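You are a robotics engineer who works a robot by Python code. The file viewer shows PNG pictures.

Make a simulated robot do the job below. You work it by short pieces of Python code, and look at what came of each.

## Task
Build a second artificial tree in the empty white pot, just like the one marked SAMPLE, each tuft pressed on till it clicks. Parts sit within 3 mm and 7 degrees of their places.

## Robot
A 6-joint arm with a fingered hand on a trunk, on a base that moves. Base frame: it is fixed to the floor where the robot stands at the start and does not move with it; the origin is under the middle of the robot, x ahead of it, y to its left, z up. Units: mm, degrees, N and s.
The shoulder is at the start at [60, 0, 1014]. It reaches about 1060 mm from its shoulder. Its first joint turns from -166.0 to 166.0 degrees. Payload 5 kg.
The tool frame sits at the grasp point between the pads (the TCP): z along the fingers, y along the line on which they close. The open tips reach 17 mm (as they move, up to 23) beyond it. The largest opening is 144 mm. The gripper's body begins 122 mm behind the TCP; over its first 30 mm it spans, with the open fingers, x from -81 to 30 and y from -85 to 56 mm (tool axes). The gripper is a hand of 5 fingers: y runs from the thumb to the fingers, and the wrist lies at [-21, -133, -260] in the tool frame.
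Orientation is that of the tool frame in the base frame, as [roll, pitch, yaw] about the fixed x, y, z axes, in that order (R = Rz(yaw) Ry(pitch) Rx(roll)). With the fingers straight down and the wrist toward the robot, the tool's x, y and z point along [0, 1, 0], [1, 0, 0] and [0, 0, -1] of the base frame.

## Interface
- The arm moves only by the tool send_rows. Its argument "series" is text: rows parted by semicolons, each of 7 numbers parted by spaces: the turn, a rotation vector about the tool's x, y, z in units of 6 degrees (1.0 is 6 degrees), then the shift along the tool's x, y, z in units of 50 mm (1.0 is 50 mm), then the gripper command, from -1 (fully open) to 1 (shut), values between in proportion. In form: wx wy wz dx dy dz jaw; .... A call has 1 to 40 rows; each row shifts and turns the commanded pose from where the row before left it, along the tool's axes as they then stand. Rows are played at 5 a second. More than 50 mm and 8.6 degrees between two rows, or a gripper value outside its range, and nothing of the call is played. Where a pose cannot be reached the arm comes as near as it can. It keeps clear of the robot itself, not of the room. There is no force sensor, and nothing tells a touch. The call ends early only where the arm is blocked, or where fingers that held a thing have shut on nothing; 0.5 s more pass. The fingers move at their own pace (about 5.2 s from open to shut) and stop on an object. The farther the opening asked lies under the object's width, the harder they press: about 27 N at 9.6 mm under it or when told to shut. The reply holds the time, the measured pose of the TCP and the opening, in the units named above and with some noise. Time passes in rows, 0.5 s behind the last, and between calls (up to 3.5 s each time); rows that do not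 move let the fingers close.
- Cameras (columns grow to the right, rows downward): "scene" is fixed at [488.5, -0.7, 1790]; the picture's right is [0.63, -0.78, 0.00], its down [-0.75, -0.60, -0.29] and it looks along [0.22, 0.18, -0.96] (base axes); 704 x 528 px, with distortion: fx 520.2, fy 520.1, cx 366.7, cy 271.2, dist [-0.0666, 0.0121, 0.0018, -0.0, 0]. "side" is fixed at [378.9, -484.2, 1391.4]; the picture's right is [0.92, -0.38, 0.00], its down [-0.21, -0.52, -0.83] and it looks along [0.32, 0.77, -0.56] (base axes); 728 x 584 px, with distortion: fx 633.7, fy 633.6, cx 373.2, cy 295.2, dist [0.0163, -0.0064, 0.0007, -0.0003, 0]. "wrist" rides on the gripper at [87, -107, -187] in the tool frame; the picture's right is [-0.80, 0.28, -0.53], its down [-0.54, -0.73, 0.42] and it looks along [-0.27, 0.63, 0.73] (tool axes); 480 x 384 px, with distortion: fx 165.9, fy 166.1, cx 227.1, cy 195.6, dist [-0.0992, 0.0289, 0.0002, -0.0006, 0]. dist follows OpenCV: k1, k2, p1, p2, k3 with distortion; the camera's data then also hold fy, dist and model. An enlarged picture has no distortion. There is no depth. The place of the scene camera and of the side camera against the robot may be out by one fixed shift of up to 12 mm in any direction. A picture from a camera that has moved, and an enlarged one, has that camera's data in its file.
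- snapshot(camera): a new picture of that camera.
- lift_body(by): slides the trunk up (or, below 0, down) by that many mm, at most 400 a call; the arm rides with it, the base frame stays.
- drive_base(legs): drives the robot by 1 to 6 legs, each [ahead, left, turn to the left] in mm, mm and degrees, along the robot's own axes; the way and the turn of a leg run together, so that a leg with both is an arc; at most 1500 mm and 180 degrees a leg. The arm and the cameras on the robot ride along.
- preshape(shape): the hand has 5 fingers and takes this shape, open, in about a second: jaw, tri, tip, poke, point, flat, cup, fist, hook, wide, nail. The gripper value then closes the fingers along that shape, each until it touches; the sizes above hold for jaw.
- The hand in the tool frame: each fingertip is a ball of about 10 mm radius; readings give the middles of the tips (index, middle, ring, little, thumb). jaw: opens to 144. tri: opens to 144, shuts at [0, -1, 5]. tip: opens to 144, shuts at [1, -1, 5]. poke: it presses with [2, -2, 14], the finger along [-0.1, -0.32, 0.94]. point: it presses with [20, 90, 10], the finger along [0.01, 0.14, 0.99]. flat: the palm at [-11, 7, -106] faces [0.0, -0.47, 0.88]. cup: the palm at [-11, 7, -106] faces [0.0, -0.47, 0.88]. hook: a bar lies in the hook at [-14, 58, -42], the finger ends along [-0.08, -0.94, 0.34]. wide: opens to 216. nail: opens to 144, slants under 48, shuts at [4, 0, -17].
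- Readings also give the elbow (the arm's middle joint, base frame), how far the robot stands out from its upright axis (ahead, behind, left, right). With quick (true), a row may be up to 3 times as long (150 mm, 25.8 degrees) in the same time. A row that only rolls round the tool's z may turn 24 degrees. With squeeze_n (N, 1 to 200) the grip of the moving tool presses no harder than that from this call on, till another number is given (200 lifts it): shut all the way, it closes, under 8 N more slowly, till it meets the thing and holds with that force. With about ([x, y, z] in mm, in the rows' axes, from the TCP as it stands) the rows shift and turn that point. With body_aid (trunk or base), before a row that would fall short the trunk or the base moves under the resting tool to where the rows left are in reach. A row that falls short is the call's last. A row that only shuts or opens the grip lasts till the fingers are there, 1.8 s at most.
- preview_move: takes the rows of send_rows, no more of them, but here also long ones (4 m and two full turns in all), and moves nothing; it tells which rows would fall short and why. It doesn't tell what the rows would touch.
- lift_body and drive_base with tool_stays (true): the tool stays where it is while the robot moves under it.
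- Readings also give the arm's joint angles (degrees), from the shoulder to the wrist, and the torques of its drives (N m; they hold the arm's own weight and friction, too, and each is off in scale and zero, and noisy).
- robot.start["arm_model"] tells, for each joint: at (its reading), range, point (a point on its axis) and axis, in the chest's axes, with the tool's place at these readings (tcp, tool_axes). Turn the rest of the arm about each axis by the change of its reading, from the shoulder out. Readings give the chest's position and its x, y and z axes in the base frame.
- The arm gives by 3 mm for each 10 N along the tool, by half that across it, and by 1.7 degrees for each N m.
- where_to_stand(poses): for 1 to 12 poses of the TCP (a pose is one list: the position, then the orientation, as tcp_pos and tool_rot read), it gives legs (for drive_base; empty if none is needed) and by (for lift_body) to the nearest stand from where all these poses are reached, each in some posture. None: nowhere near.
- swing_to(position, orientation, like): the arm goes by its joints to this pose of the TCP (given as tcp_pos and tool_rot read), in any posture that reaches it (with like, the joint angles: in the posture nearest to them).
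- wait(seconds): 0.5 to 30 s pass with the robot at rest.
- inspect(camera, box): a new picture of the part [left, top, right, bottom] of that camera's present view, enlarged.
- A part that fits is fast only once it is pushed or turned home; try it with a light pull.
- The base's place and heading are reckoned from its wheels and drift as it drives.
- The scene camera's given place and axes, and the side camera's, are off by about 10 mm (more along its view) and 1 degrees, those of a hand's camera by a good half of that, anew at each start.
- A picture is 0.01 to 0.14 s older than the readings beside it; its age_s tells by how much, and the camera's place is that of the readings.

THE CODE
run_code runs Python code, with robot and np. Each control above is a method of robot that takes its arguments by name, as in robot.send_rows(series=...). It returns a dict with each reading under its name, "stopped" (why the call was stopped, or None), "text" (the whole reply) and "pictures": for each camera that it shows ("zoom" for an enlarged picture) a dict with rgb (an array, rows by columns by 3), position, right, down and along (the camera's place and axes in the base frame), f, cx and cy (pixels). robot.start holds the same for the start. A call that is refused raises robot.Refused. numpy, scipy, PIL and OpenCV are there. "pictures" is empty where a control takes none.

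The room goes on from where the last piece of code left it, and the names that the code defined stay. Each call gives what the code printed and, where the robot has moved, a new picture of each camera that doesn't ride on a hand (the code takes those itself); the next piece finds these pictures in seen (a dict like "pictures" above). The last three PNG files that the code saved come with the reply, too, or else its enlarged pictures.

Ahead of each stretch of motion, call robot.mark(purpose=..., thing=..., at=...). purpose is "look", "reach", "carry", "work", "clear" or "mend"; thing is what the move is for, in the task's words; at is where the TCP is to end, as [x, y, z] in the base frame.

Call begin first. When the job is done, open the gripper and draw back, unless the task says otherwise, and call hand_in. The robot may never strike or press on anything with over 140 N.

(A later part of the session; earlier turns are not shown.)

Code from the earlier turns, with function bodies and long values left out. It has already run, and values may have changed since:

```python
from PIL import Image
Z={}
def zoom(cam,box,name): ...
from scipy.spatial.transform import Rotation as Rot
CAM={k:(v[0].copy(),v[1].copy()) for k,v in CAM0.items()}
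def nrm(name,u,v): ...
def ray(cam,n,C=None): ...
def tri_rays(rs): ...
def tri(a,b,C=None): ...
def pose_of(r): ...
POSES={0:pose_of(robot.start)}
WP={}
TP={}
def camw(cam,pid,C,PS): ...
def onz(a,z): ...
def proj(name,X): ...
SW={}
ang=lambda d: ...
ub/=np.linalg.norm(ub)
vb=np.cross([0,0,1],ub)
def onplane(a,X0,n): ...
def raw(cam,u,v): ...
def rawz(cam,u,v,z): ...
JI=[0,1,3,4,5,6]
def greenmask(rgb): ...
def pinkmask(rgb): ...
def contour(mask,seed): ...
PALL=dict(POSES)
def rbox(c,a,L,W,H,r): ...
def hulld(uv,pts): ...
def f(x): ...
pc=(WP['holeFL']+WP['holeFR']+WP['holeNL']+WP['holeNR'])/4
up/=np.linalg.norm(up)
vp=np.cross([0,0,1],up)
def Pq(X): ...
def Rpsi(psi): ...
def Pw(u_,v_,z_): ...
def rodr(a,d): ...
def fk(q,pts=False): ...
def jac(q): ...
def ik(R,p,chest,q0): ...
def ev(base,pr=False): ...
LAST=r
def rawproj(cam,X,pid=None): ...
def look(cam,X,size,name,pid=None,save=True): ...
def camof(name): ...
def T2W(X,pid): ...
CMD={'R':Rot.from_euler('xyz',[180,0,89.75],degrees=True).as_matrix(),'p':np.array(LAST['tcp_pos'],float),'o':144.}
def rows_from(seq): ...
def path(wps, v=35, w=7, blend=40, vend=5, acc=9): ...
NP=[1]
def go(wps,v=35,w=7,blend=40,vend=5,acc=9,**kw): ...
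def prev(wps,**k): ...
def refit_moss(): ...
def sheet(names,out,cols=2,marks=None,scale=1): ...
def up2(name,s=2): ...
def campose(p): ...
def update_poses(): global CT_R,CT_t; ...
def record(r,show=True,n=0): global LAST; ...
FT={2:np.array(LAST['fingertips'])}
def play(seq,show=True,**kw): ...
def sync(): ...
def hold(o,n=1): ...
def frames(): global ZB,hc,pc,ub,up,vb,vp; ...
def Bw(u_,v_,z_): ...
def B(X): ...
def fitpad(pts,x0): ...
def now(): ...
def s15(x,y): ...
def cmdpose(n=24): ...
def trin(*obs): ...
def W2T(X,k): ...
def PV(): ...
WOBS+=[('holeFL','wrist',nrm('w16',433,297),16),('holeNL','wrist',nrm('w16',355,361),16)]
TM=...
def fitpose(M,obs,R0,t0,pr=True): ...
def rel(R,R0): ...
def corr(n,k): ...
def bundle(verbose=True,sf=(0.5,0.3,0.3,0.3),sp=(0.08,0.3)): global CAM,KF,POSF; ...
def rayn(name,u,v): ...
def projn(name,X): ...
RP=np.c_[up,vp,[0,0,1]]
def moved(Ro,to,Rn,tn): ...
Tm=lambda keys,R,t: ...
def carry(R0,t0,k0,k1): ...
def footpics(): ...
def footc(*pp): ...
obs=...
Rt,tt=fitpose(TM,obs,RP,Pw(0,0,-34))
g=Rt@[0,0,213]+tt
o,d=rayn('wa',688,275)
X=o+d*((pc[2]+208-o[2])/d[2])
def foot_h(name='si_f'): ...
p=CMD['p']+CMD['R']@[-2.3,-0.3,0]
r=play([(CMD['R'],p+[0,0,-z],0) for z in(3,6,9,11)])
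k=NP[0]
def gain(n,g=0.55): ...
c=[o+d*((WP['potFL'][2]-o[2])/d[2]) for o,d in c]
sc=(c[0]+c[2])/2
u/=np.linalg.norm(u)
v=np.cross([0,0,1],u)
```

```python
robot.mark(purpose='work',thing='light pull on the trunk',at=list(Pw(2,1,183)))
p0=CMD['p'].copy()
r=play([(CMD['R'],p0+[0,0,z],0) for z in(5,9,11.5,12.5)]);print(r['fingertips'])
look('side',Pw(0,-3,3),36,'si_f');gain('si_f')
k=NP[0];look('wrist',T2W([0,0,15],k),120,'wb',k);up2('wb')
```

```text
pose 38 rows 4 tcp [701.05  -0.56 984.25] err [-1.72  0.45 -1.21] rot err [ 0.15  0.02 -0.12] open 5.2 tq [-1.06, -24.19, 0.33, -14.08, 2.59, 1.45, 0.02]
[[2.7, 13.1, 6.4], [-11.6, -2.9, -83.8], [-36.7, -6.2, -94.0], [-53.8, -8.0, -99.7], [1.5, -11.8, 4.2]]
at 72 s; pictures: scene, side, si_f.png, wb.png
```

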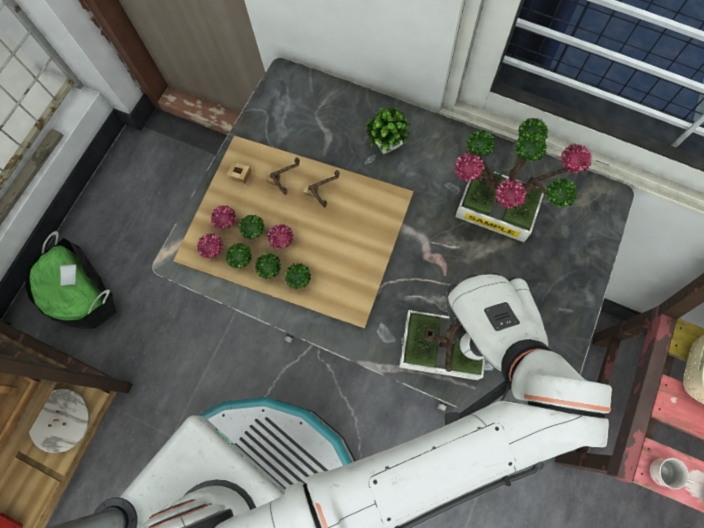

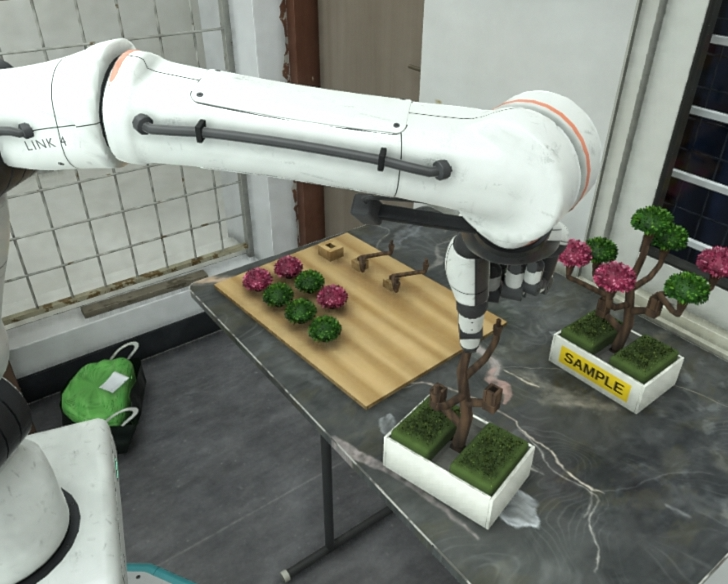

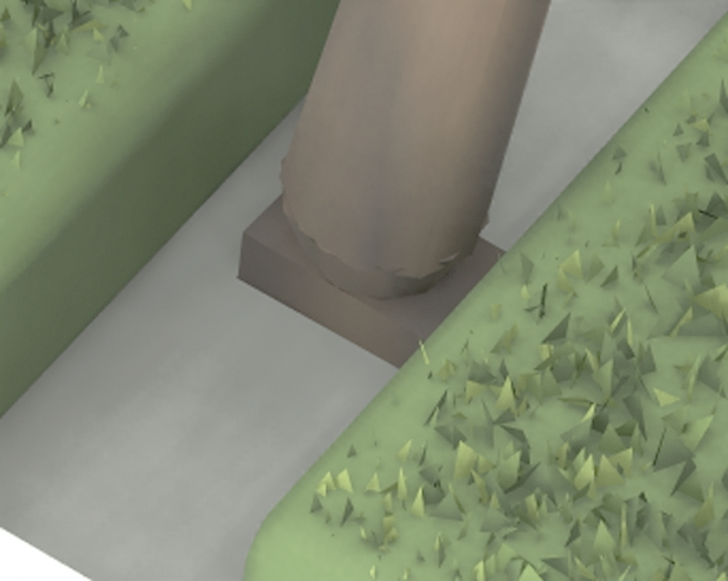

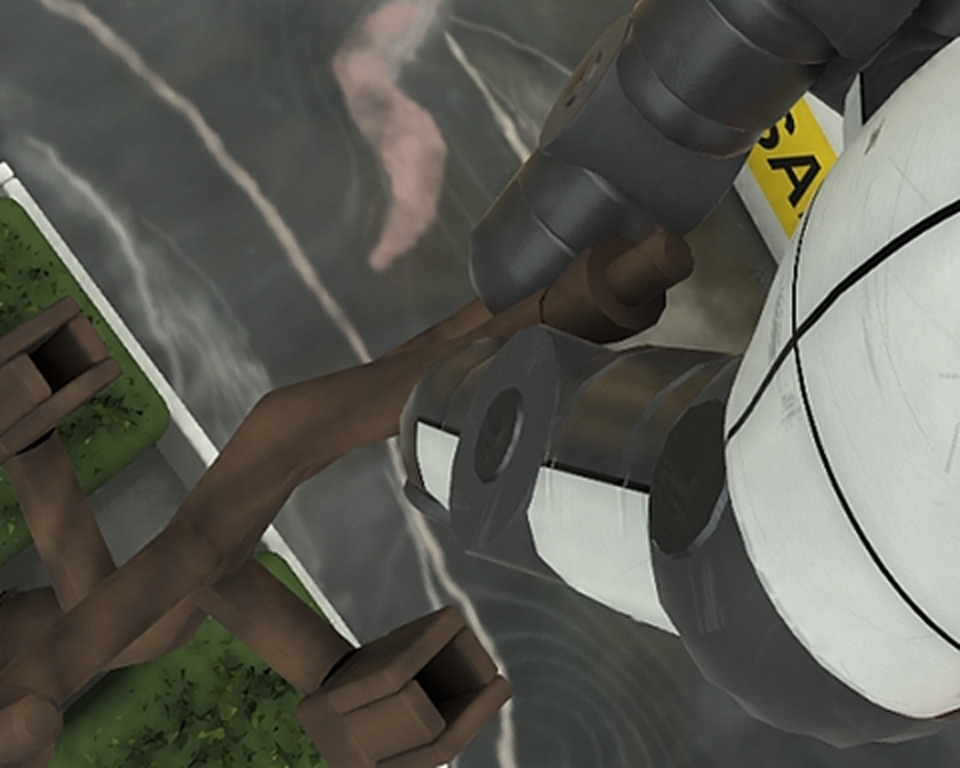

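```python
robot.mark(purpose='work',thing='press the trunk home',at=list(Pw(2,1,178)))
p0=CMD['p'].copy()
r=play([(CMD['R'],p0+[0,0,z],0) for z in(6,12,14,8,0,-7,-13,-17,-20)]);print(r['fingertips'])
look('side',Pw(0,-3,3),36,'si_f0');gain('si_f0')
k=NP[0];look('wrist',T2W([0,0,15],k),120,'wb',k);up2('wb')
```

```text
pose 39 rows 9 tcp [701.66  -0.11 964.82] err [-1.11  0.9  -0.64] rot err [-0.03  0.02 -0.12] open 6.7 tq [-0.96, -21.87, 0.44, -11.89, 1.86, 0.36, -0.17]
[[2.5, 6.8, 3.7], [-11.6, -2.9, -83.8], [-36.7, -6.2, -94.0], [-53.8, -8.0, -99.7], [3.2, -6.2, 1.9]]
at 75 s; pictures: scene, side, si_f0.png, wb.png
```

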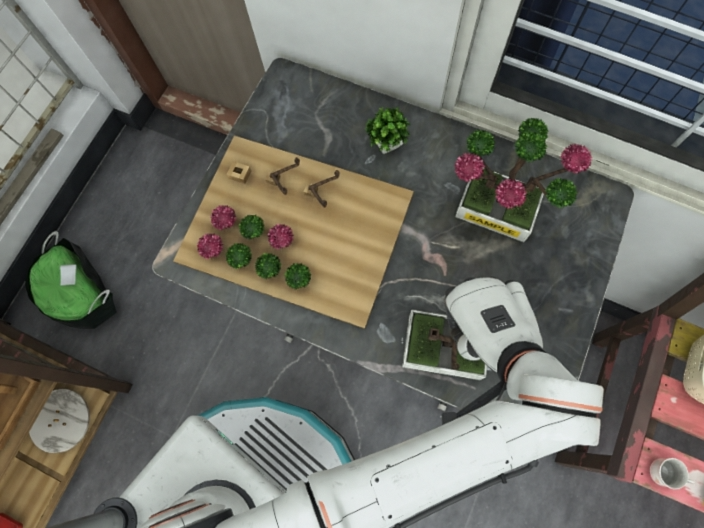

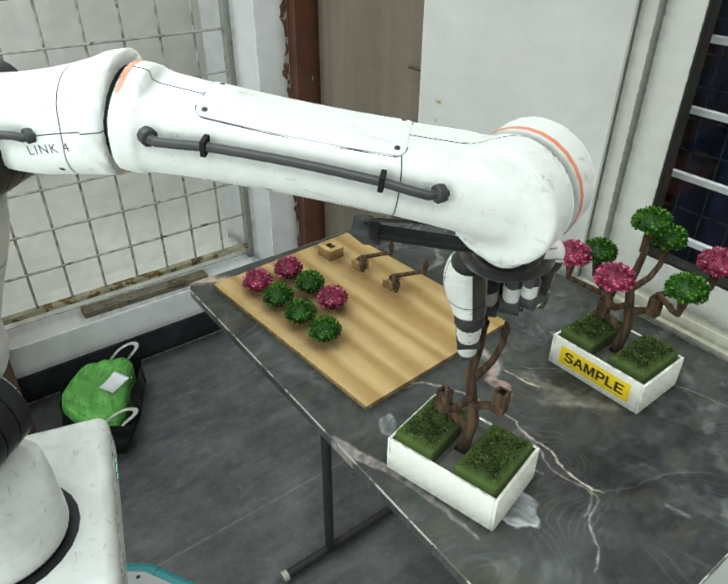

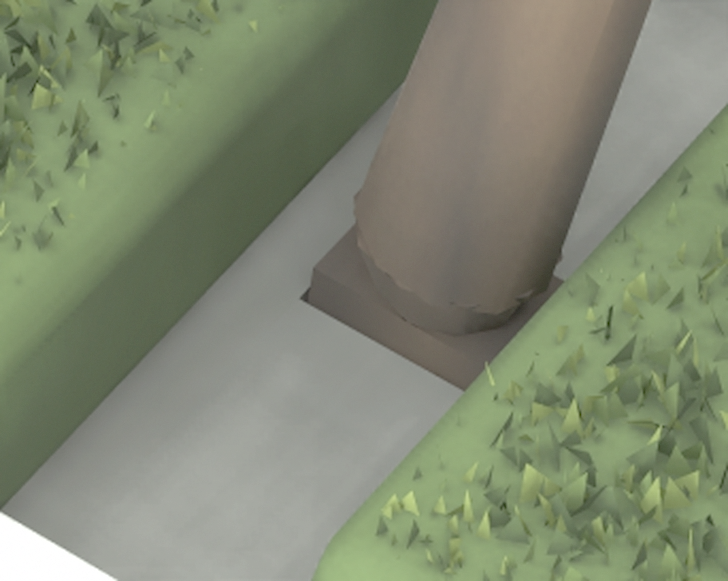

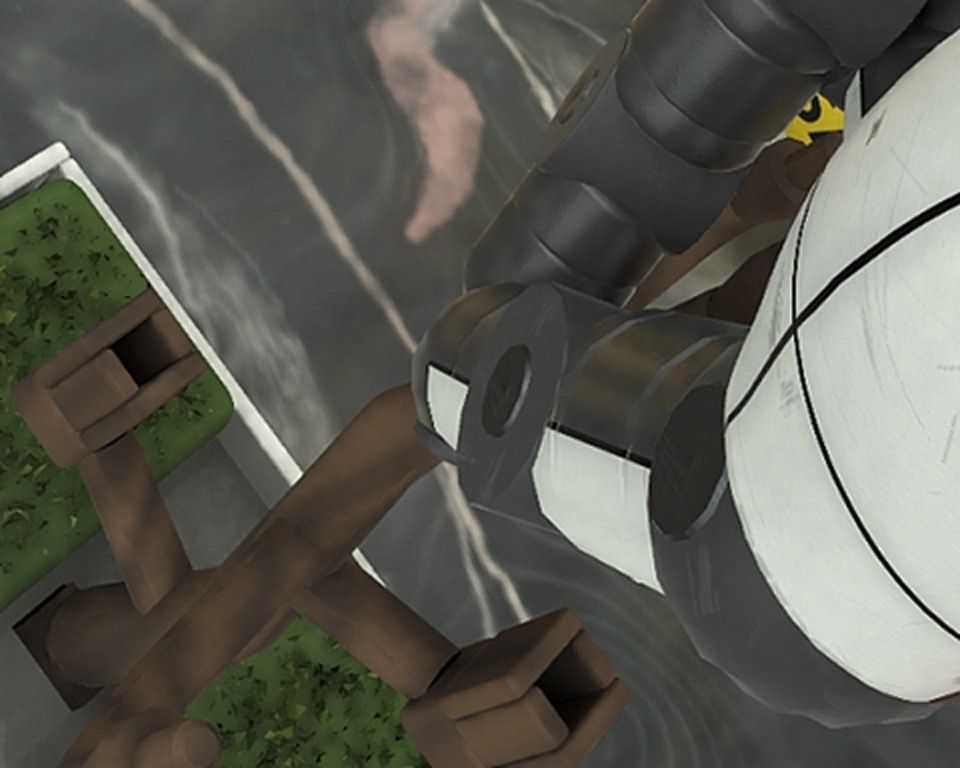

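```python
BIAS=np.array([0,0,-1.0]);REP={}
def record(r,show=True,n=0):
    global LAST
    LAST=r;NP[0]+=1;k=NP[0];Rr,pr=pose_of(r);c=campose(robot.snapshot(camera='wrist')['pictures']['wrist']);R=c[0]@CT_R.T;pm=(pr+c[1]-R@CT_t)/2;REP[k]=(R,pm)
    PALL[k]=(CMD['R'].copy(),CMD['p']+BIAS);FT[k]=np.array(r['fingertips'])
    if show: print('pose',k,'t',r['time'],'rows',n,'cmd',CMD['p'],'err',pm-CMD['p'],'rot err',np.degrees(Rot.from_matrix(R@CMD['R'].T).as_rotvec()),'open',r['opening'],'tq',r['joint torques'])
    return k
def onx(name,u_,v_,x,k):
    o,d=rayn(name,u_,v_);o=W2T(o,k);d=d@PALL[k][0];return o+d*(x-o[0])/d[0]
for nm,p,x in[('thIP',(133,425),-12),('thMCP',(152,272),-13),('thbase',(165,150),0),('litDIP',(377,377),-64),('litPIP',(477,365),-70),('ringPIP',(522,362),-50),('midPIP',(673,269),-26),('midDIP',(698,382),-24),('litMCP',(468,186),-68)]: print(nm,onx('si_h1',*p,x,1))
robot.mark(purpose='clear',thing='trunk',at=[700,110,1060])
p0=CMD['p'].copy();x=CMD['R'][:,0]
seq=path([(p0+x*8+[0,0,14],None,0),(p0+x*25+[0,0,55],None,40),([700,120,1045],Rpsi(53),60)],v=28,blend=25,vend=6,acc=6)
r=play(seq)
robot.mark(purpose='reach',thing='forked branch',at=list(Bw(188,28,37)))
r=robot.preshape(shape='tri');CMD['o']=144;record(r)
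look('side',Pw(5,0,100),260,'si_a');look('scene',Pw(5,0,70),210,'sc_a')
```

```text
thIP [-12.   -72.1  -29.52]
thMCP [-13.   -57.09 -78.06]
thbase [   0.    -46.49 -109.36]
litDIP [-64.    -2.76 -58.81]
litPIP [-70.    24.71 -60.41]
ringPIP [-50.    38.61 -48.53]
midPIP [-26.    88.78 -58.75]
midDIP [-24.    91.85 -17.85]
litMCP [ -68.     30.91 -115.11]
pose 40 t 77.0 rows 10 cmd [ 700.  120. 1045.] err [-0.13  1.3  -0.  ] rot err [-0.23  0.12 -0.27] open 60.4 tq [-0.53, -21.53, 0.46, -13.88, 2.31, 0.4, -0.1]
pose 41 t 77.9 rows 0 cmd [ 700.  120. 1045.] err [-0.43  1.64 -0.76] rot err [-0.17 -0.03 -0.14] open 140.9 tq [-1.35, -20.66, 0.27, -13.84, 2.42, 0.49, -0.05]
at 78 s; pictures: scene, side, si_a.png, sc_a.png
```

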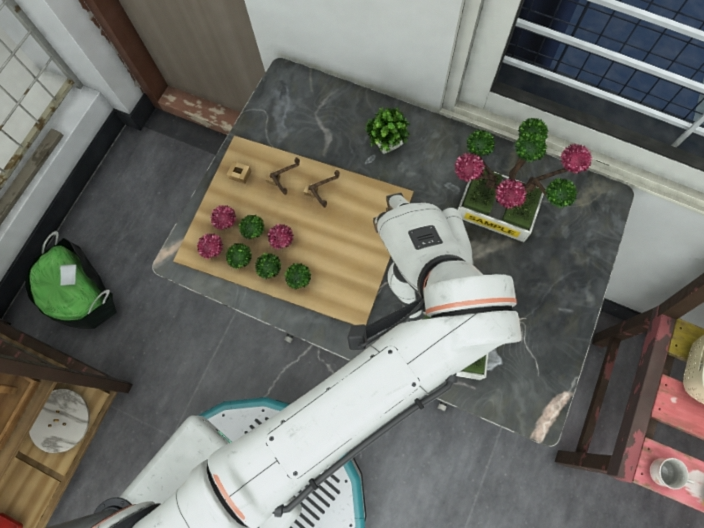

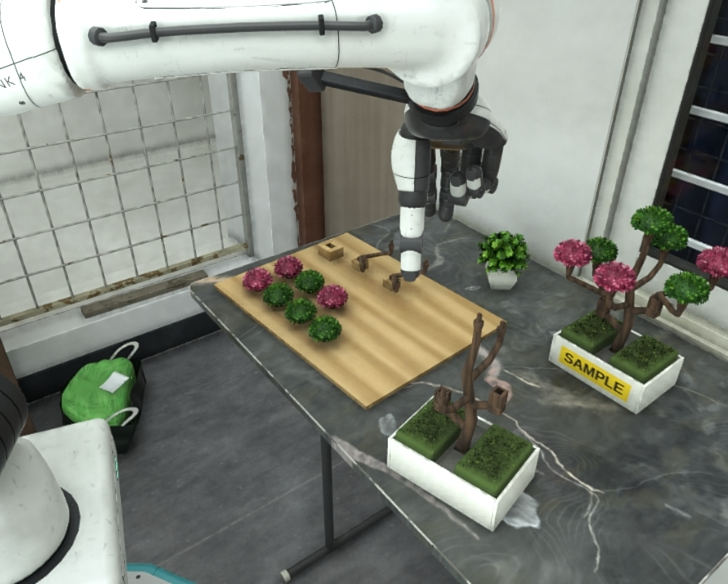

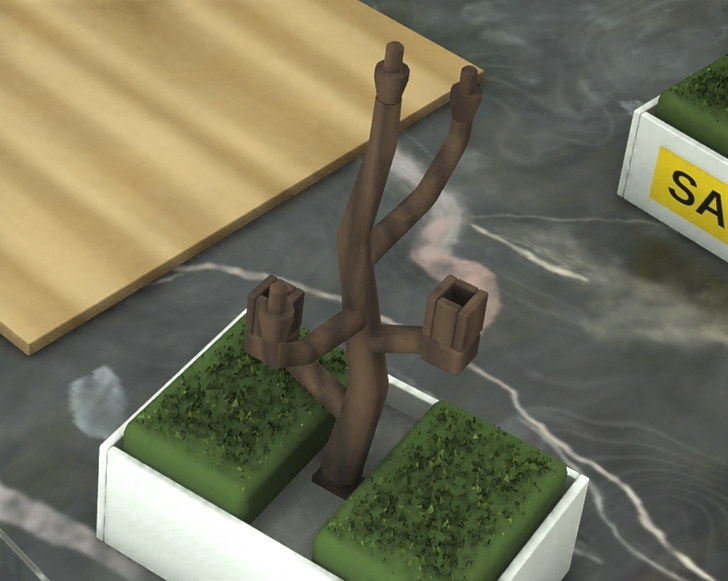

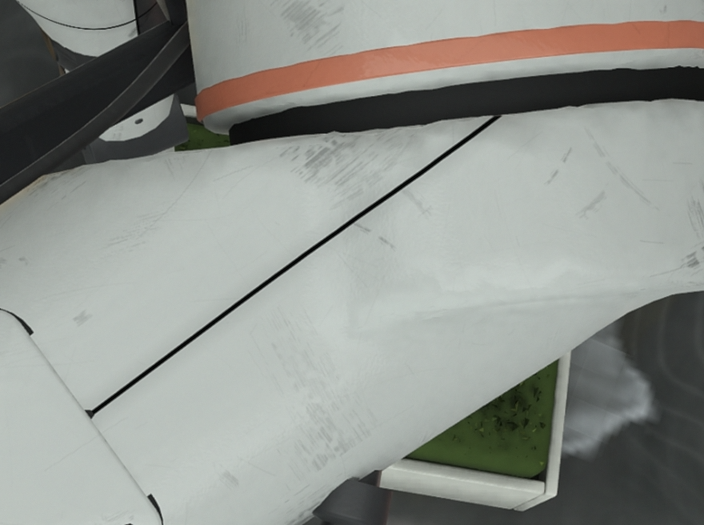

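```python
s=bundle(False,sp=(0.12,0.6));frames();RP=np.c_[up,vp,[0,0,1]];RB=np.c_[ub,vb,[0,0,1]]
print(s.cost,np.linalg.norm(WP['potFR']-WP['potFL']),np.linalg.norm(WP['brdFR']-WP['brdFL']),pc,ZB,CAM['wrist'][1])
for k_ in POSES: print(k_,POSF[k_][1]-POSES[k_][1])
for kk in['b1far','b1near','b2far','b2near']: print(kk,B(WP[kk]))
for nm,a,b in [('hNL',(133,304),(57,287)),('hn1',(172,317),(92,306)),('hn2',(216,332),(130,328)),('fNL',(186,262),(134,249)),('hub',(226,252),(178,250)),('elA',(530,132),(570,203)),('elB',(385,474),(222,433))]:
    X,e=trin(('sc_b2',*a),('si_b2',*b));print(nm,B(X),e)
hub=Bw(165.6,12.8,0);dA=WP['b2far']-hub;dA[2]=0;print(np.linalg.norm(dA),ang(dA)-ang(ub));dA/=np.linalg.norm(dA);nA=np.cross([0,0,1],dA)
def onpl(a,X0,n):
    o,d=rayn(*a);return o+d*((X0-o)@n)/(d@n)
for p in[(260,215),(260,270),(350,202),(350,255),(450,187),(450,238),(520,182),(520,233)]:
    X=onpl(('si_b2',*p),hub,nA);print(p,(X-hub)@dA,X[2]-ZB)
```

```text
50.16658309871878 154.9758969230053 428.302290053219 [700.04   1.53 801.13] 767.8475072443956 [  93.61 -112.2  -194.24]
0 [0.98 0.3  1.73]
1 [ 0.52 -0.44 -0.02]
2 [-0.86  0.76 -0.27]
4 [-0.24  0.62 -0.05]
7 [-0.5   0.15  0.32]
8 [ 0.34 -0.71  0.11]
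13 [ 0.07  0.33 -0.43]
16 [ 0.08 -0.28 -0.08]
b1far [126.93  45.62  70.1 ]
b1near [122.94 -20.63  54.75]
b2far [216.9   45.66  70.11]
b2near [212.7  -20.8   54.72]
hNL [153.25   0.87  16.57] 0.12115157035986857
hn1 [161.05   0.77  16.9 ] 0.12470065927793147
hn2 [169.78   0.49  17.25] 0.16214421564998127
fNL [161.5    8.81  24.02] 0.04411989781563218
hub [167.89  12.21  25.52] 0.43011599416696605
elA [215.9   45.25  42.83] 0.9206043880788453
elB [210.95 -19.51  27.13] 0.115171050282919
60.92705418074397 32.64208093265251
(260, 215) 13.4475194014065 32.74119349233547
(260, 270) 13.789226484365358 23.095522214387643
(350, 202) 27.131945835699852 37.432845210539426
(350, 255) 27.51917365227363 28.20579580406104
(450, 187) 42.175200813470504 42.687516572303934
(450, 238) 42.60842213778928 33.88085993984396
(520, 182) 52.658809622691514 45.390686126842525
(520, 233) 53.134121389271 36.62511231374833
at 78 s; pictures: none, as the robot has not moved
```

```python
BM={'far':[51.3,32.9,70.1],'near':[47.1,-33.6,54.7],'fNL':[-4,-4,24],'fFL':[-4,4,24],'bot':[0,0,0]}
def branch_grip(Rb,tb,s=36,tilt=16,dz=3.5):
    a=np.radians(32.7);d=np.array([np.cos(a),np.sin(a),0]);y=np.cross([0,0,1],d);t=np.radians(tilt)
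    x=-d*np.cos(t)-np.array([0,0,1])*np.sin(t);z=np.cross(x,y);R=np.c_[x,y,z]
    g=d*s+[0,0,23+0.36*s]-z*dz
    return Rb@R,Rb@g+tb
tb2=Bw(165.6,12.8,0);Rg,pg=branch_grip(RB,tb2);print(Rg,pg)
pcn=Pw(7,1,0)
RL=RP@Rot.from_euler('z',180,degrees=True).as_matrix();Rl,pl=branch_grip(RL,pcn-36*up+[0,0,62])
chest=np.array([102,133,904.]);q=np.array(LAST['joint angles'])[JI]
for R_,p_ in[(Rg,pg),(Rot.from_euler('z',-60,degrees=True).as_matrix()@Rg,np.array([760,300,880])),(Rot.from_euler('z',-120,degrees=True).as_matrix()@Rg,np.array([700,180,940])),(Rl,pl+[0,0,45]),(Rl,pl)]:
    q,e=ik(R_,p_,chest,q);print(q,e)
robot.mark(purpose='reach',thing='forked branch',at=list(pg))
r=go([(pg+[0,0,75],Rg,26),(pg-BIAS,None,None)],v=22,blend=45,vend=3,acc=3.5);print(r['fingertips'])
k=NP[0]
look('wrist',T2W([10,-5,5],k),130,'wa',k);up2('wa')
look('side',pg,150,'si_b');look('scene',Pw(5,0,110),190,'sc_a')
Bm=lambda keys,R,t:[R@np.array(BM[q],float)+t for q in keys]
print(projn('wa',Bm(['far','near','fNL','fFL'],RB,tb2)),projn('wa',[T2W(f,k) for f in FT[k][[0,1,4]]]),projn('si_b',[T2W(f,k) for f in FT[k][[0,1,4]]]))
```

```text
[[-0.76  0.62  0.22]
 [ 0.59  0.79 -0.17]
 [-0.28  0.   -0.96]] [825.58 401.68 807.17]
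[-19.99  25.74  89.99   9.49  30.16 -57.78] 0.12673296348566984
[-26.69  15.07  94.39 -57.88  61.96  33.12] 0.014168571773008735
[-19.63  19.99  79.26 -76.07 115.35  45.86] 0.0053755463565089215
[ -0.55  25.85  69.87 -89.79 150.44  46.45] 0.010813611664949561
[ -0.55  26.33  75.43 -79.61 138.83  58.51] 0.24173678570872417
pose 42 t 83.8 rows 24 cmd [825.58 401.68 808.17] err [-0.08  0.98 -2.47] rot err [0.18 0.16 0.07] open 24.2 tq [-0.84, -29.65, 0.35, -14.7, 0.79, -1.68, -0.01]
[[11.8, 22.4, 6.1], [-11.7, 23.4, 4.9], [-34.7, -10.4, -78.6], [-51.4, -11.1, -87.1], [0.4, -24.5, 5.2]]
[[856.19 445.76]
 [466.1  704.66]
 [301.87 229.61]
 [341.75 208.27]] [[529.87 213.97]
 [658.39 284.26]
 [498.34 537.27]] [[325.54 268.08]
 [430.86 250.47]
 [325.42 371.73]]
at 84 s; pictures: scene, side, wa.png, si_b.png, sc_a.png
```

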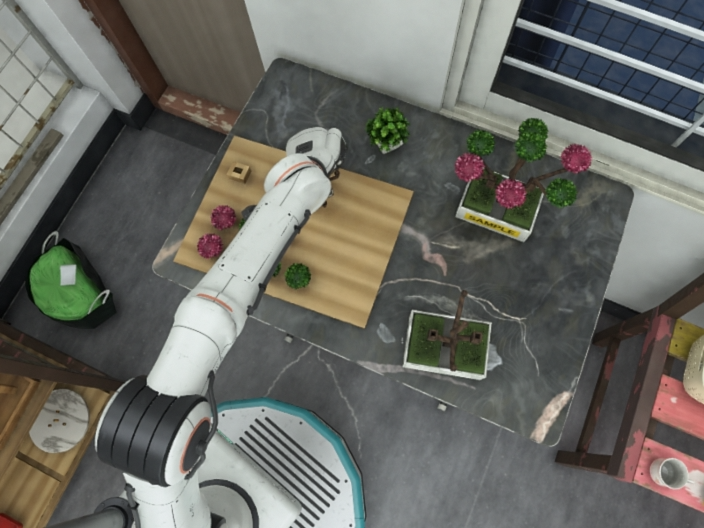

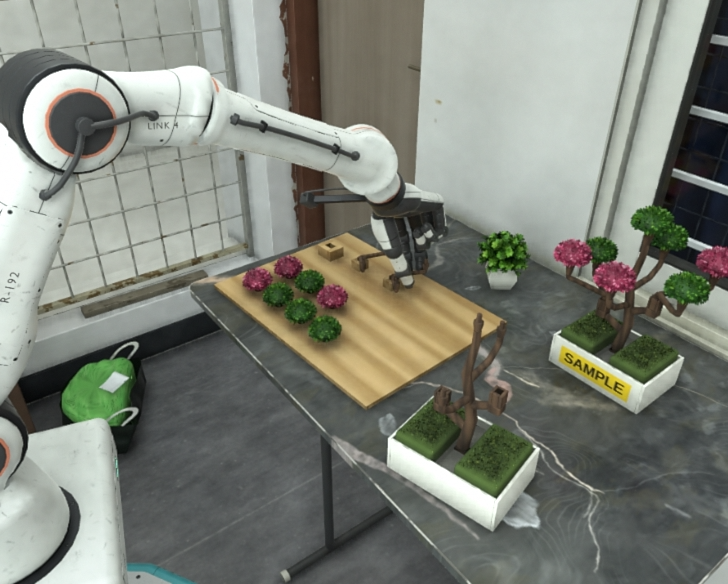

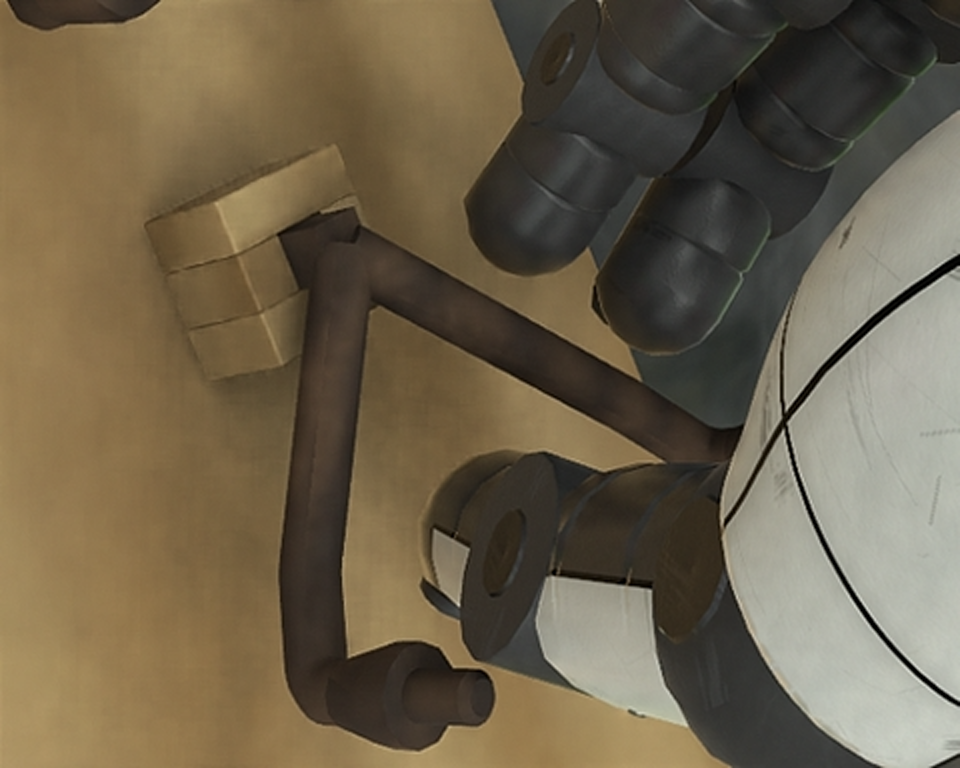

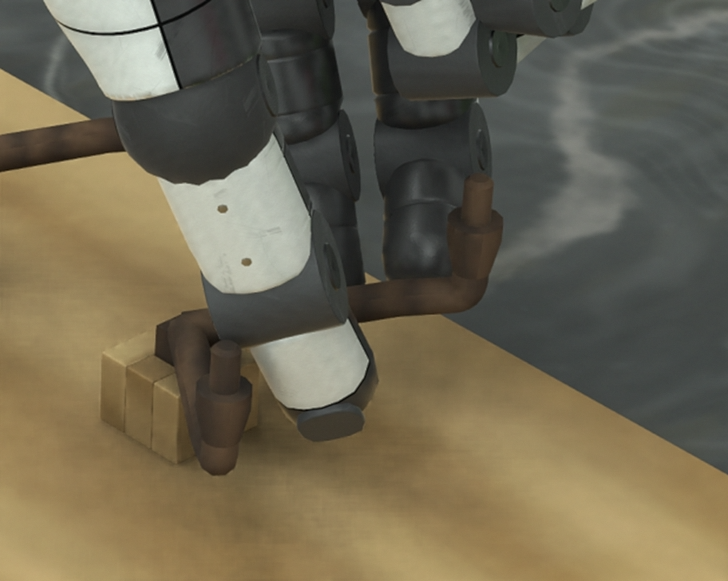

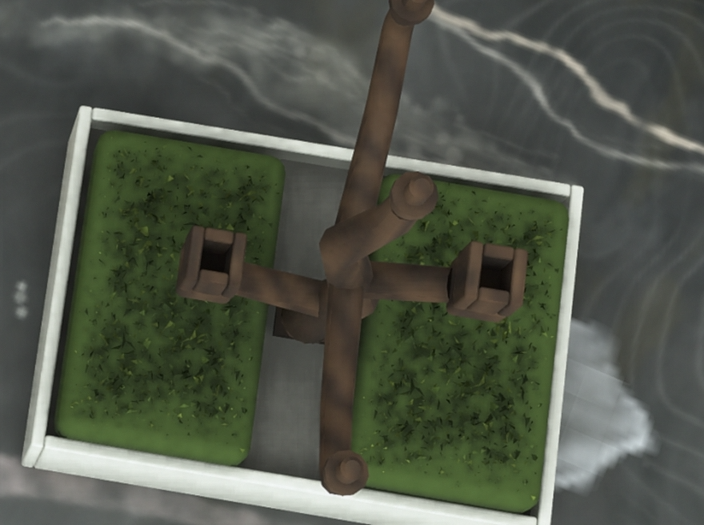

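```python
look('scene',Pw(7,0,110),110,'sc_t1');gain('sc_t1',.7)
look('side',Pw(7,-10,120),110,'si_t1');gain('si_t1',.7)
look('side',Pw(7,25,180),90,'si_t2',save=False)
look('scene',Pw(7,32,185),110,'sc_t2',save=False)
look('scene',Pw(7,-62,142),60,'sc_t3',save=False)
look('scene',Pw(7,0,10),210,'sc_t4',save=False)
def sheet(names,out,cols=2,g=0.75):
    ims=[(255*(Z[n]['rgb']/255.)**g).astype(np.uint8) for n in names]
    H=max(a.shape[0] for a in ims);W=max(a.shape[1] for a in ims);H=(H+99)//100*100;W=(W+99)//100*100;rows=(len(ims)+cols-1)//cols;S=np.zeros((H*rows,W*cols,3),np.uint8)
    for i,a in enumerate(ims): S[i//cols*H:i//cols*H+a.shape[0],i%cols*W:i%cols*W+a.shape[1]]=a
    Image.fromarray(S).save(out+'.png');print('cell',W,H)
sheet(['si_t2','sc_t2','sc_t3','sc_t4'],'sheet')
```

```text
cell 800 600
at 84 s; pictures: sc_t1.png, si_t1.png, sheet.png
```

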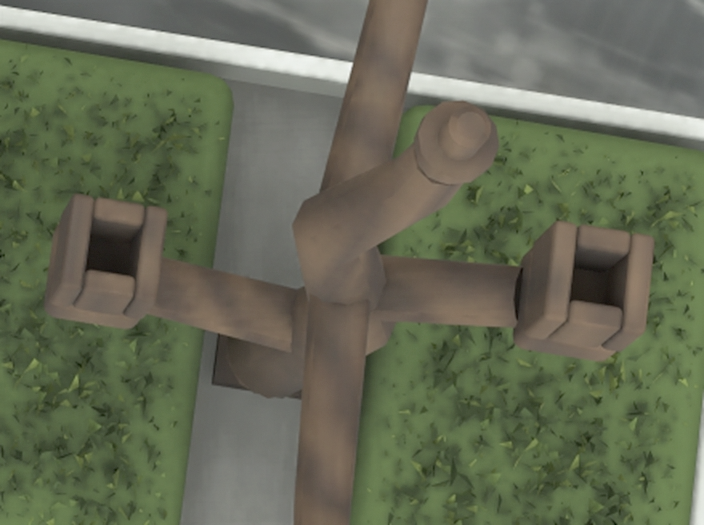

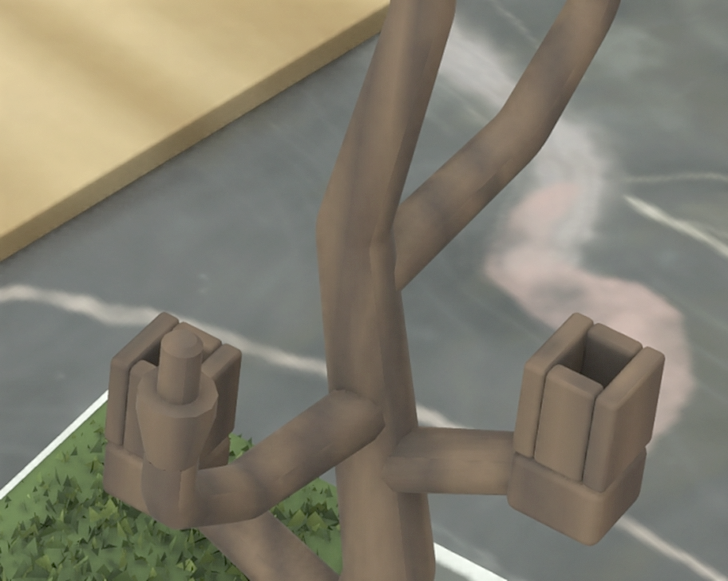

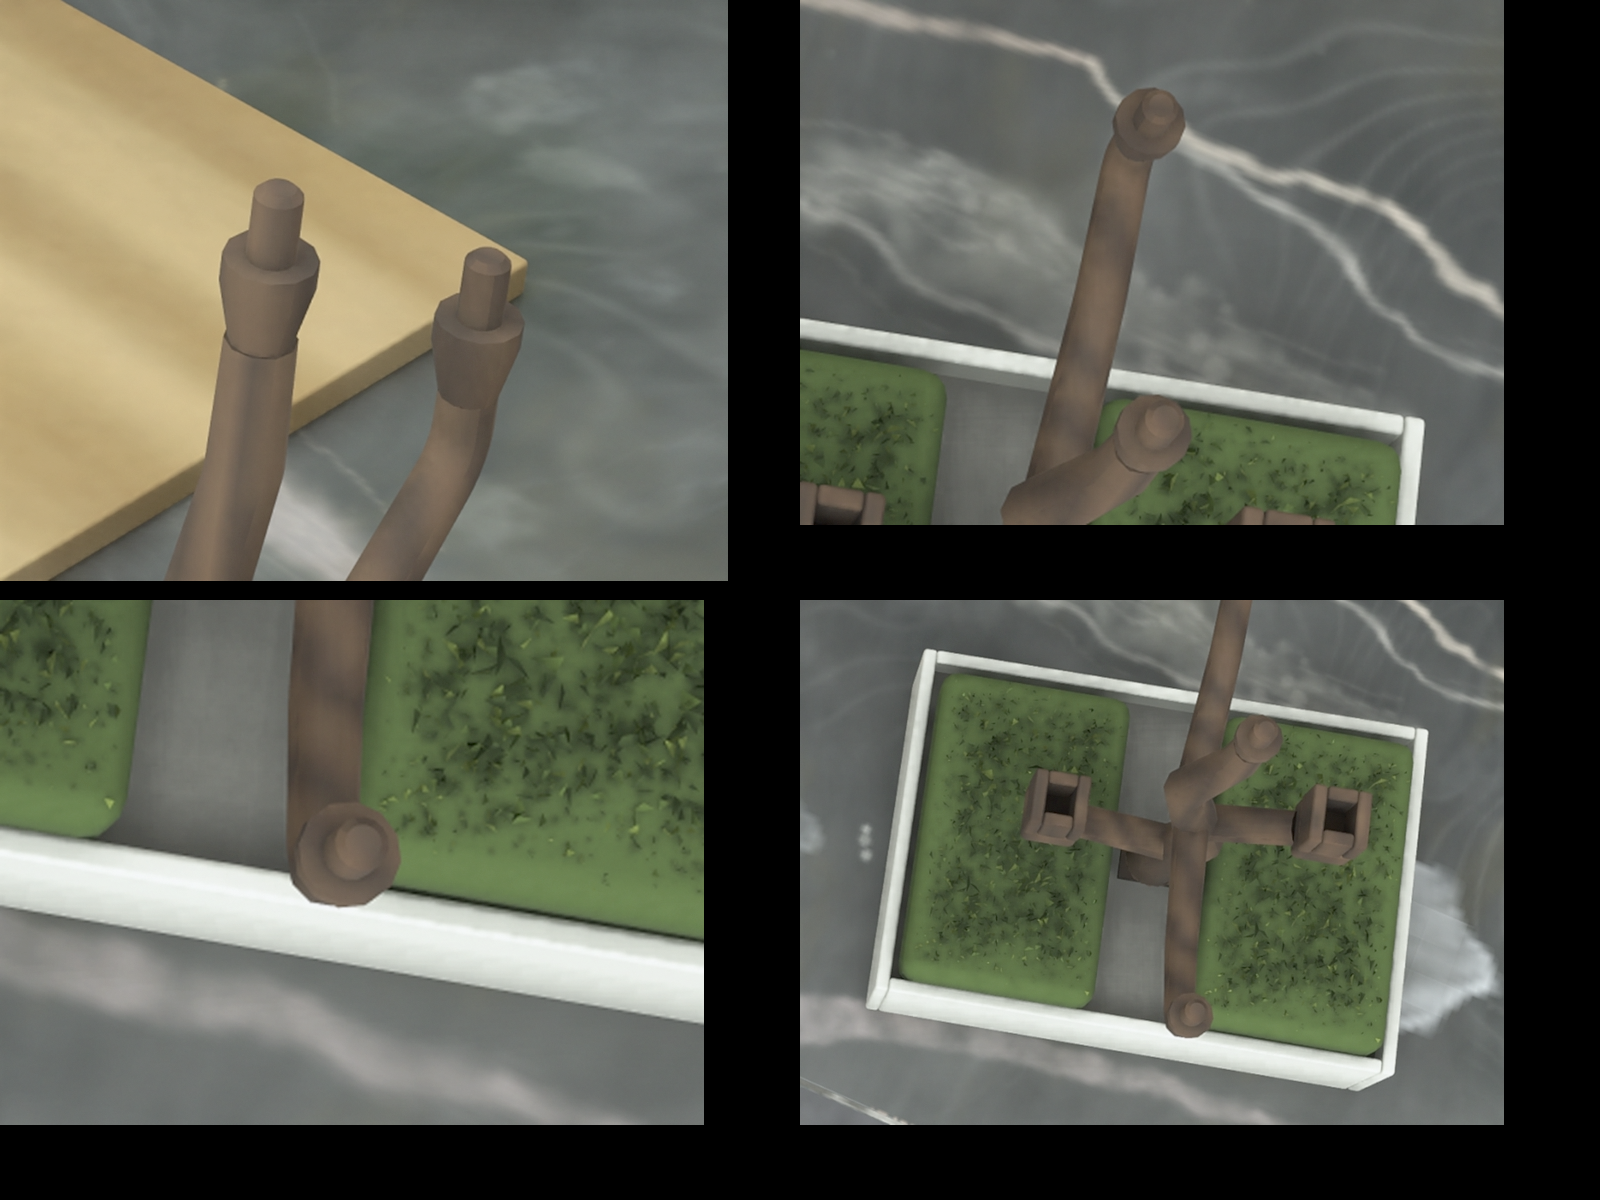

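```python
TO={'top':[('sc_t1',466,129),('si_t2',278.5,196)],'back':[('sc_t2',358.5,108.5),('si_t2',488,262)],'front':[('sc_t3',360,247),('si_t1',182,346)],
'sockR':[('sc_t1',599,285),('si_t1',595,357)],'sockL':[('sc_t1',113,254.5),('si_t1',177,355)],
'ctop':[('sc_t1',457.5,140),('si_t2',270,258)],'cfront':[('sc_t3',347,254.5),('si_t1',177,392)]}
for kk,oo in TO.items():
    X,e=trin(*oo);print(kk,Pq(X),round(e,2))
WOBS=[o for o in WOBS if not(o[0].endswith('16') and o[1]=='scene' and o[0] in('front16',)) and o[0] not in('top16','sockL16')]
for kk,oo in TO.items():
    for o in oo: WOBS.append((kk+'42',camof(o[0]),nrm(*o),None))
s=bundle(False,sp=(0.12,0.6));frames();RP=np.c_[up,vp,[0,0,1]];RB=np.c_[ub,vb,[0,0,1]];print(s.cost)
for kk,oo in TO.items():
    X,e=trin(*oo);print(kk,Pq(X),round(e,2))
def onzn(a,z):
    o,d=rayn(*a);return o+d*(z-o[2])/d[2]
for p in[(924-800,650-600),(1428-800,731-600),(1393-800,1074-600),(882-800,984-600)]: print(Pq(onzn(('sc_t4',*p),WP['potFL'][2])))
```

```text
top [  7.11   2.53 206.53] 0.14
back [  7.36  64.38 162.6 ] 0.06
front [  7.01 -59.6  142.94] 0.11
sockR [ 43.25   1.06 119.1 ] 0.32
sockL [-28.53   1.61  78.46] 0.7
ctop [  7.22   2.63 197.55] 0.31
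cfront [  6.86 -59.47 133.98] 0.07
44.76897909534901
top [  6.96   2.56 206.56] 0.23
back [  7.26  64.45 162.64] 0.13
front [  6.91 -59.64 142.93] 0.15
sockR [ 43.2    1.08 119.1 ] 0.35
sockL [-28.61   1.62  78.45] 0.71
ctop [  7.08   2.66 197.58] 0.23
cfront [  6.77 -59.5  133.96] 0.11
[-70.45  55.1   11.54]
[85.46 54.73 11.54]
[ 84.93 -50.26  11.54]
[-68.74 -48.48  11.54]
at 84 s; pictures: none, as the robot has not moved
```

```python
POFF=np.array([7.2,2.4])
_fr=frames
def frames2():
    global pc,RP,RB
    _fr();pc=pc+up*POFF[0]+vp*POFF[1];RP=np.c_[up,vp,[0,0,1]];RB=np.c_[ub,vb,[0,0,1]]
frames2();print(pc)
p=CMD['p']+[0,0,2]
r=play([(CMD['R'],p,16),(CMD['R'],p,0)],squeeze_n=9);print(r['fingertips'])
k=NP[0]
look('wrist',T2W([10,-5,5],k),130,'wa',k);up2('wa')
look('side',pg,150,'si_b')
print(projn('wa',Bm(['far','near','fNL','fFL'],RB,tb2)),projn('si_b',Bm(['far','near','fNL'],RB,tb2)))
```

```text
[705.48  -3.64 801.11]
pose 43 t 85.5 rows 2 cmd [825.58 401.68 810.17] err [-0.79 -0.41 -1.7 ] rot err [ 0.08  0.28 -0.03] open 4.9 tq [-1.39, -29.62, 0.51, -14.85, 0.64, -1.61, 0.04]
[[12.3, 12.2, 5.4], [-12.8, 13.0, 4.9], [-34.9, -10.4, -86.4], [-51.3, -10.4, -95.0], [0.5, -12.7, 4.4]]
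[[843.79 447.51]
 [452.84 706.24]
 [291.75 232.86]
 [331.76 211.45]] [[482.93 180.52]
 [229.3  347.83]
 [160.34 326.58]]
at 85 s; pictures: scene, side, wa.png, si_b.png
```

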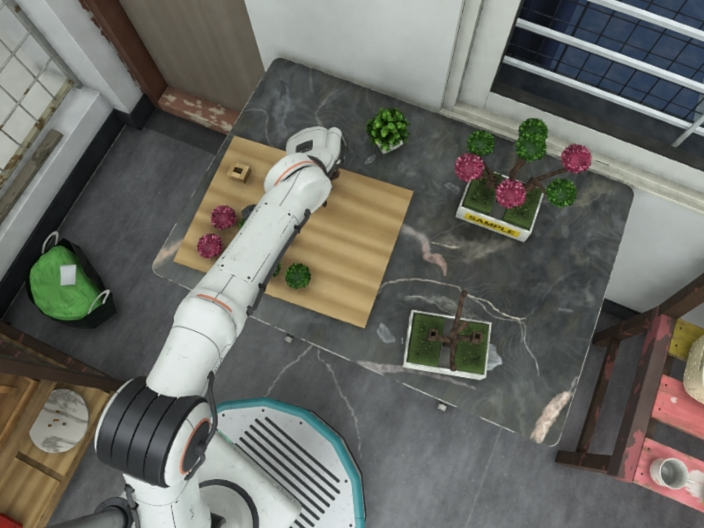

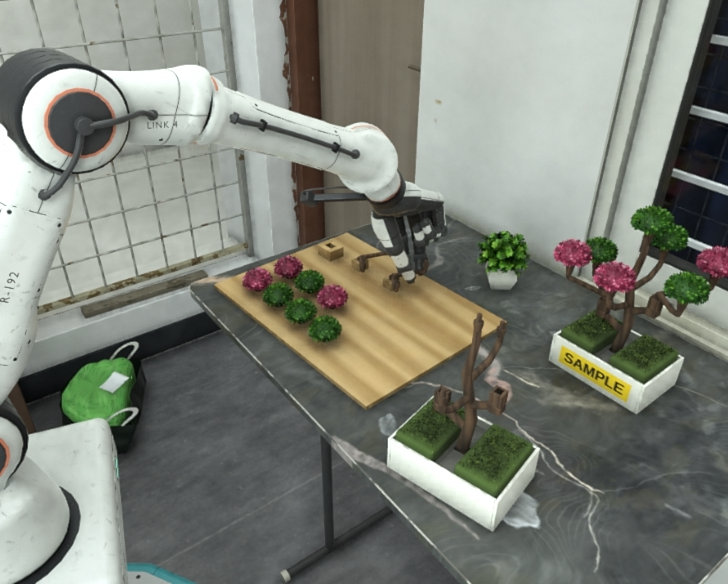

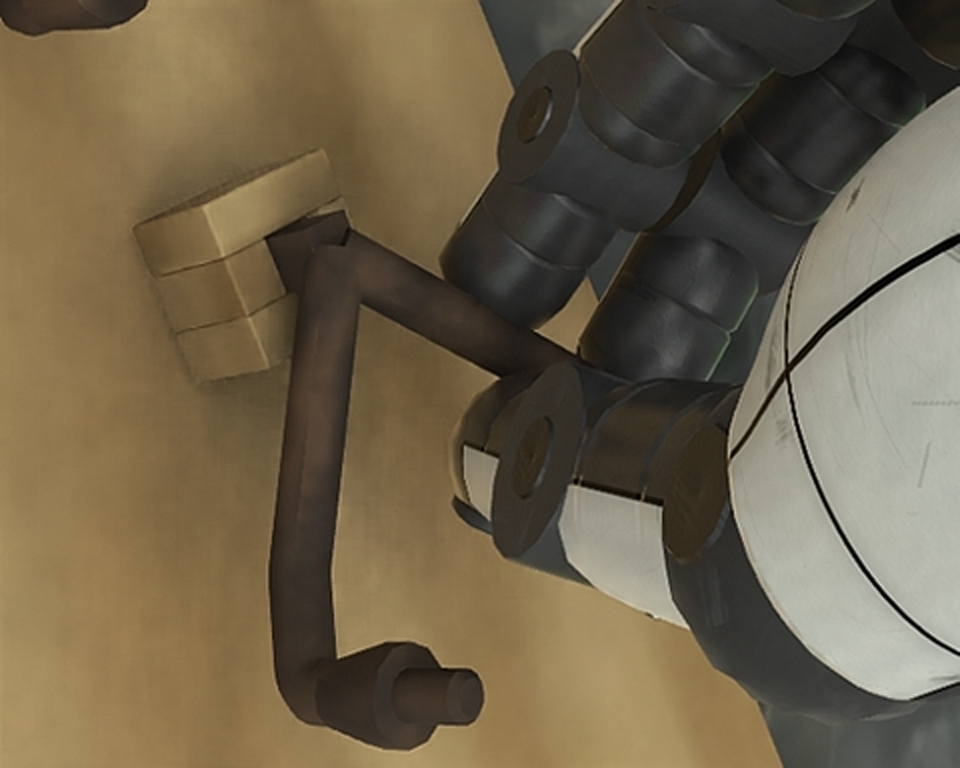

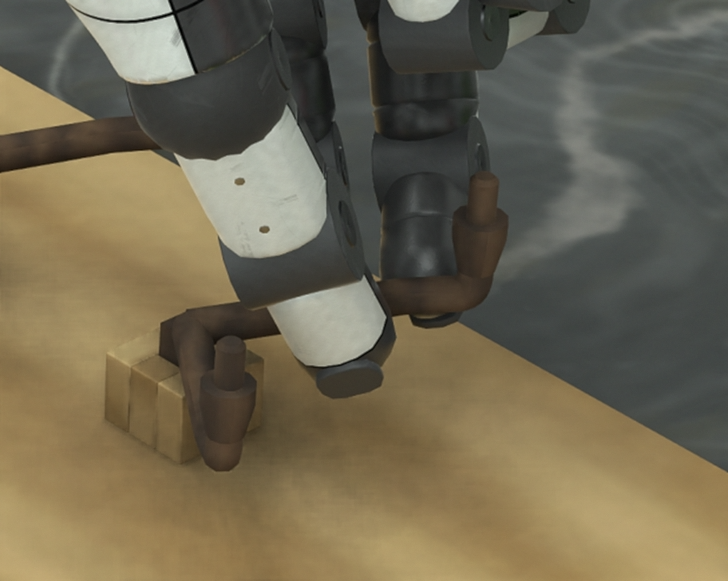

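```python
def seg(a,b,r,n=None):
    a=np.array(a,float);b=np.array(b,float);n=n or max(2,int(np.linalg.norm(b-a)/4));return [np.r_[a+(b-a)*t,r] for t in np.linspace(0,1,n)]
def handmodel(o):
    y=o/2+10.5;S=[]
    for x in(12,-13):
        pip=[x,28+(y-13)*.75+6,-50];S+=seg([x,y,5],[x,y+8,-21],10.5)+seg([x,y+8,-21],pip,11.5)+seg(pip,[x-1,41,-103],12)
    S+=seg([-35,-10,-78],[-37,6,-51],11)+seg([-37,6,-51],[-38,38,-49],11.5)+seg([-38,38,-49],[-40,40,-103],12)
    S+=seg([-52,-11,-86],[-55,-3,-59],11)+seg([-55,-3,-59],[-60,25,-60],11.5)+seg([-60,25,-60],[-68,31,-115],13)
    for x in(8,-14,-38,-62): S+=seg([x,38,-108],[x*.8,-60,-165],17)
    S+=seg([0,-y,4],[3,-y*.8-14,-29],11.5)+seg([3,-y*.8-14,-29],[8,-y*.3-35,-76],14)+seg([8,-y*.3-35,-76],[12,-46,-130],18)
    S+=seg([-21,-65,-170],[-21,-133,-260],48)+seg([95,-115,-200],[20,-100,-215],22)
    return np.array(S)
def trunkmodel():
    S=seg([0,0,36],[6,0,90],8.5)+seg([6,0,90],[-6,0,157],7.5)+seg([-6,0,157],[0,0,201],5.5)+seg([0,0,201],[0,0,227],6)+seg([0,0,227],[0,0,240],3)
    S+=seg([-5,3,148],[0,39,153],4.5)+seg([0,39,153],[0,62,166],4.5)+seg([0,62,166],[0,62,183],6)+seg([0,62,183],[0,62,196],3)
    S+=seg([0,-3,124],[0,-39,133],4.5)+seg([0,-39,133],[0,-62,146],4.5)+seg([0,-62,146],[0,-62,163],6)+seg([0,-62,163],[0,-62,176],3)
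    S+=seg([36,0,132],[36,0,144],10)+seg([-36,0,92],[-36,0,104],10)
    S=np.array(S);S[:,:3]=S[:,:3]@RP.T+pc+[0,0,-34.3];return S
def branchmodel(R,t):
    S=np.array(seg([0,0,23],[51,33,44],4)+seg([51,33,44],[51,33,55],6)+seg([51,33,55],[51,33,68],3)+seg([0,0,23],[47,-33.6,28],4)+seg([47,-33.6,28],[47,-33.6,40],6)+seg([47,-33.6,40],[47,-33.6,53],3));S[:,:3]=S[:,:3]@R.T+t;return S
STATIC=np.array([np.r_[X,30] for X in SW.values()]+[[996,366,830,55]])
def clear(seq,env,opening=None):
    out=[]
    for R,p,o in seq:
        H=handmodel(opening if opening is not None else o);X=H[:,:3]@R.T+p+BIAS
        D=np.linalg.norm(X[:,None]-env[None,:,:3],axis=2)-H[:,3:4]-env[None,:,3];i=np.unravel_index(D.argmin(),D.shape);out.append((round(D.min()),H[i[0],:3].round()))
    return out
RL=RP@Rot.from_euler('z',180,degrees=True).as_matrix()
sockL=Pw(-36,0,78.3);sockR=Pw(36,0,118.3)
Rl,pl=branch_grip(RL,sockL+[0,0,9]);pl=pl+[0,0,2]
Rz=lambda a:Rot.from_euler('z',a,degrees=True).as_matrix()
R0=CMD['R'];p0=CMD['p']
wp=[(p0+[0,0,45],None,None),([760,290,890],Rz(-75)@R0,None),(pl-55*up+[0,0,20],Rz(-163)@R0,None),(pl+[0,0,16],Rl,None),(pl,None,None)]
seq=path(wp,v=24,w=7.5,blend=22,vend=3,acc=4);print(len(seq))
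print([c[0] for c in clear(seq,np.r_[trunkmodel(),STATIC,branchmodel(RB,Bw(75.7,12.8,0))],5)])
print(clear([(Rl,pl+[0,0,-z],0) for z in(10,20,25)],trunkmodel(),5),clear([(Rl,pl+[0,0,-25],0)],trunkmodel(),24))
print(robot.preview_move(series=rows_from(seq))['text'])
```

```text
32
[22, 26, 32, 40, 50, 61, 74, 86, 99, 109, 119, 130, 142, 153, 166, 166, 159, 145, 133, 126, 117, 104, 95, 80, 67, 60, 49, 36, 26, 22, 21, 20]
[(14, array([   8.,   27., -114.])), (9, array([   8.,   23., -116.])), (7, array([   8.,   20., -119.]))] [(7, array([   8.,   20., -119.]))]
every row is in reach
fingertips at the last pose, as now bent (base frame): [[661.0, 29.0, 920.0], [638.0, 40.0, 927.0], [653.0, 58.0, 1021.0], [641.0, 64.0, 1034.0], [661.0, 56.0, 925.0]]
at 85 s; pictures: scene, side
```

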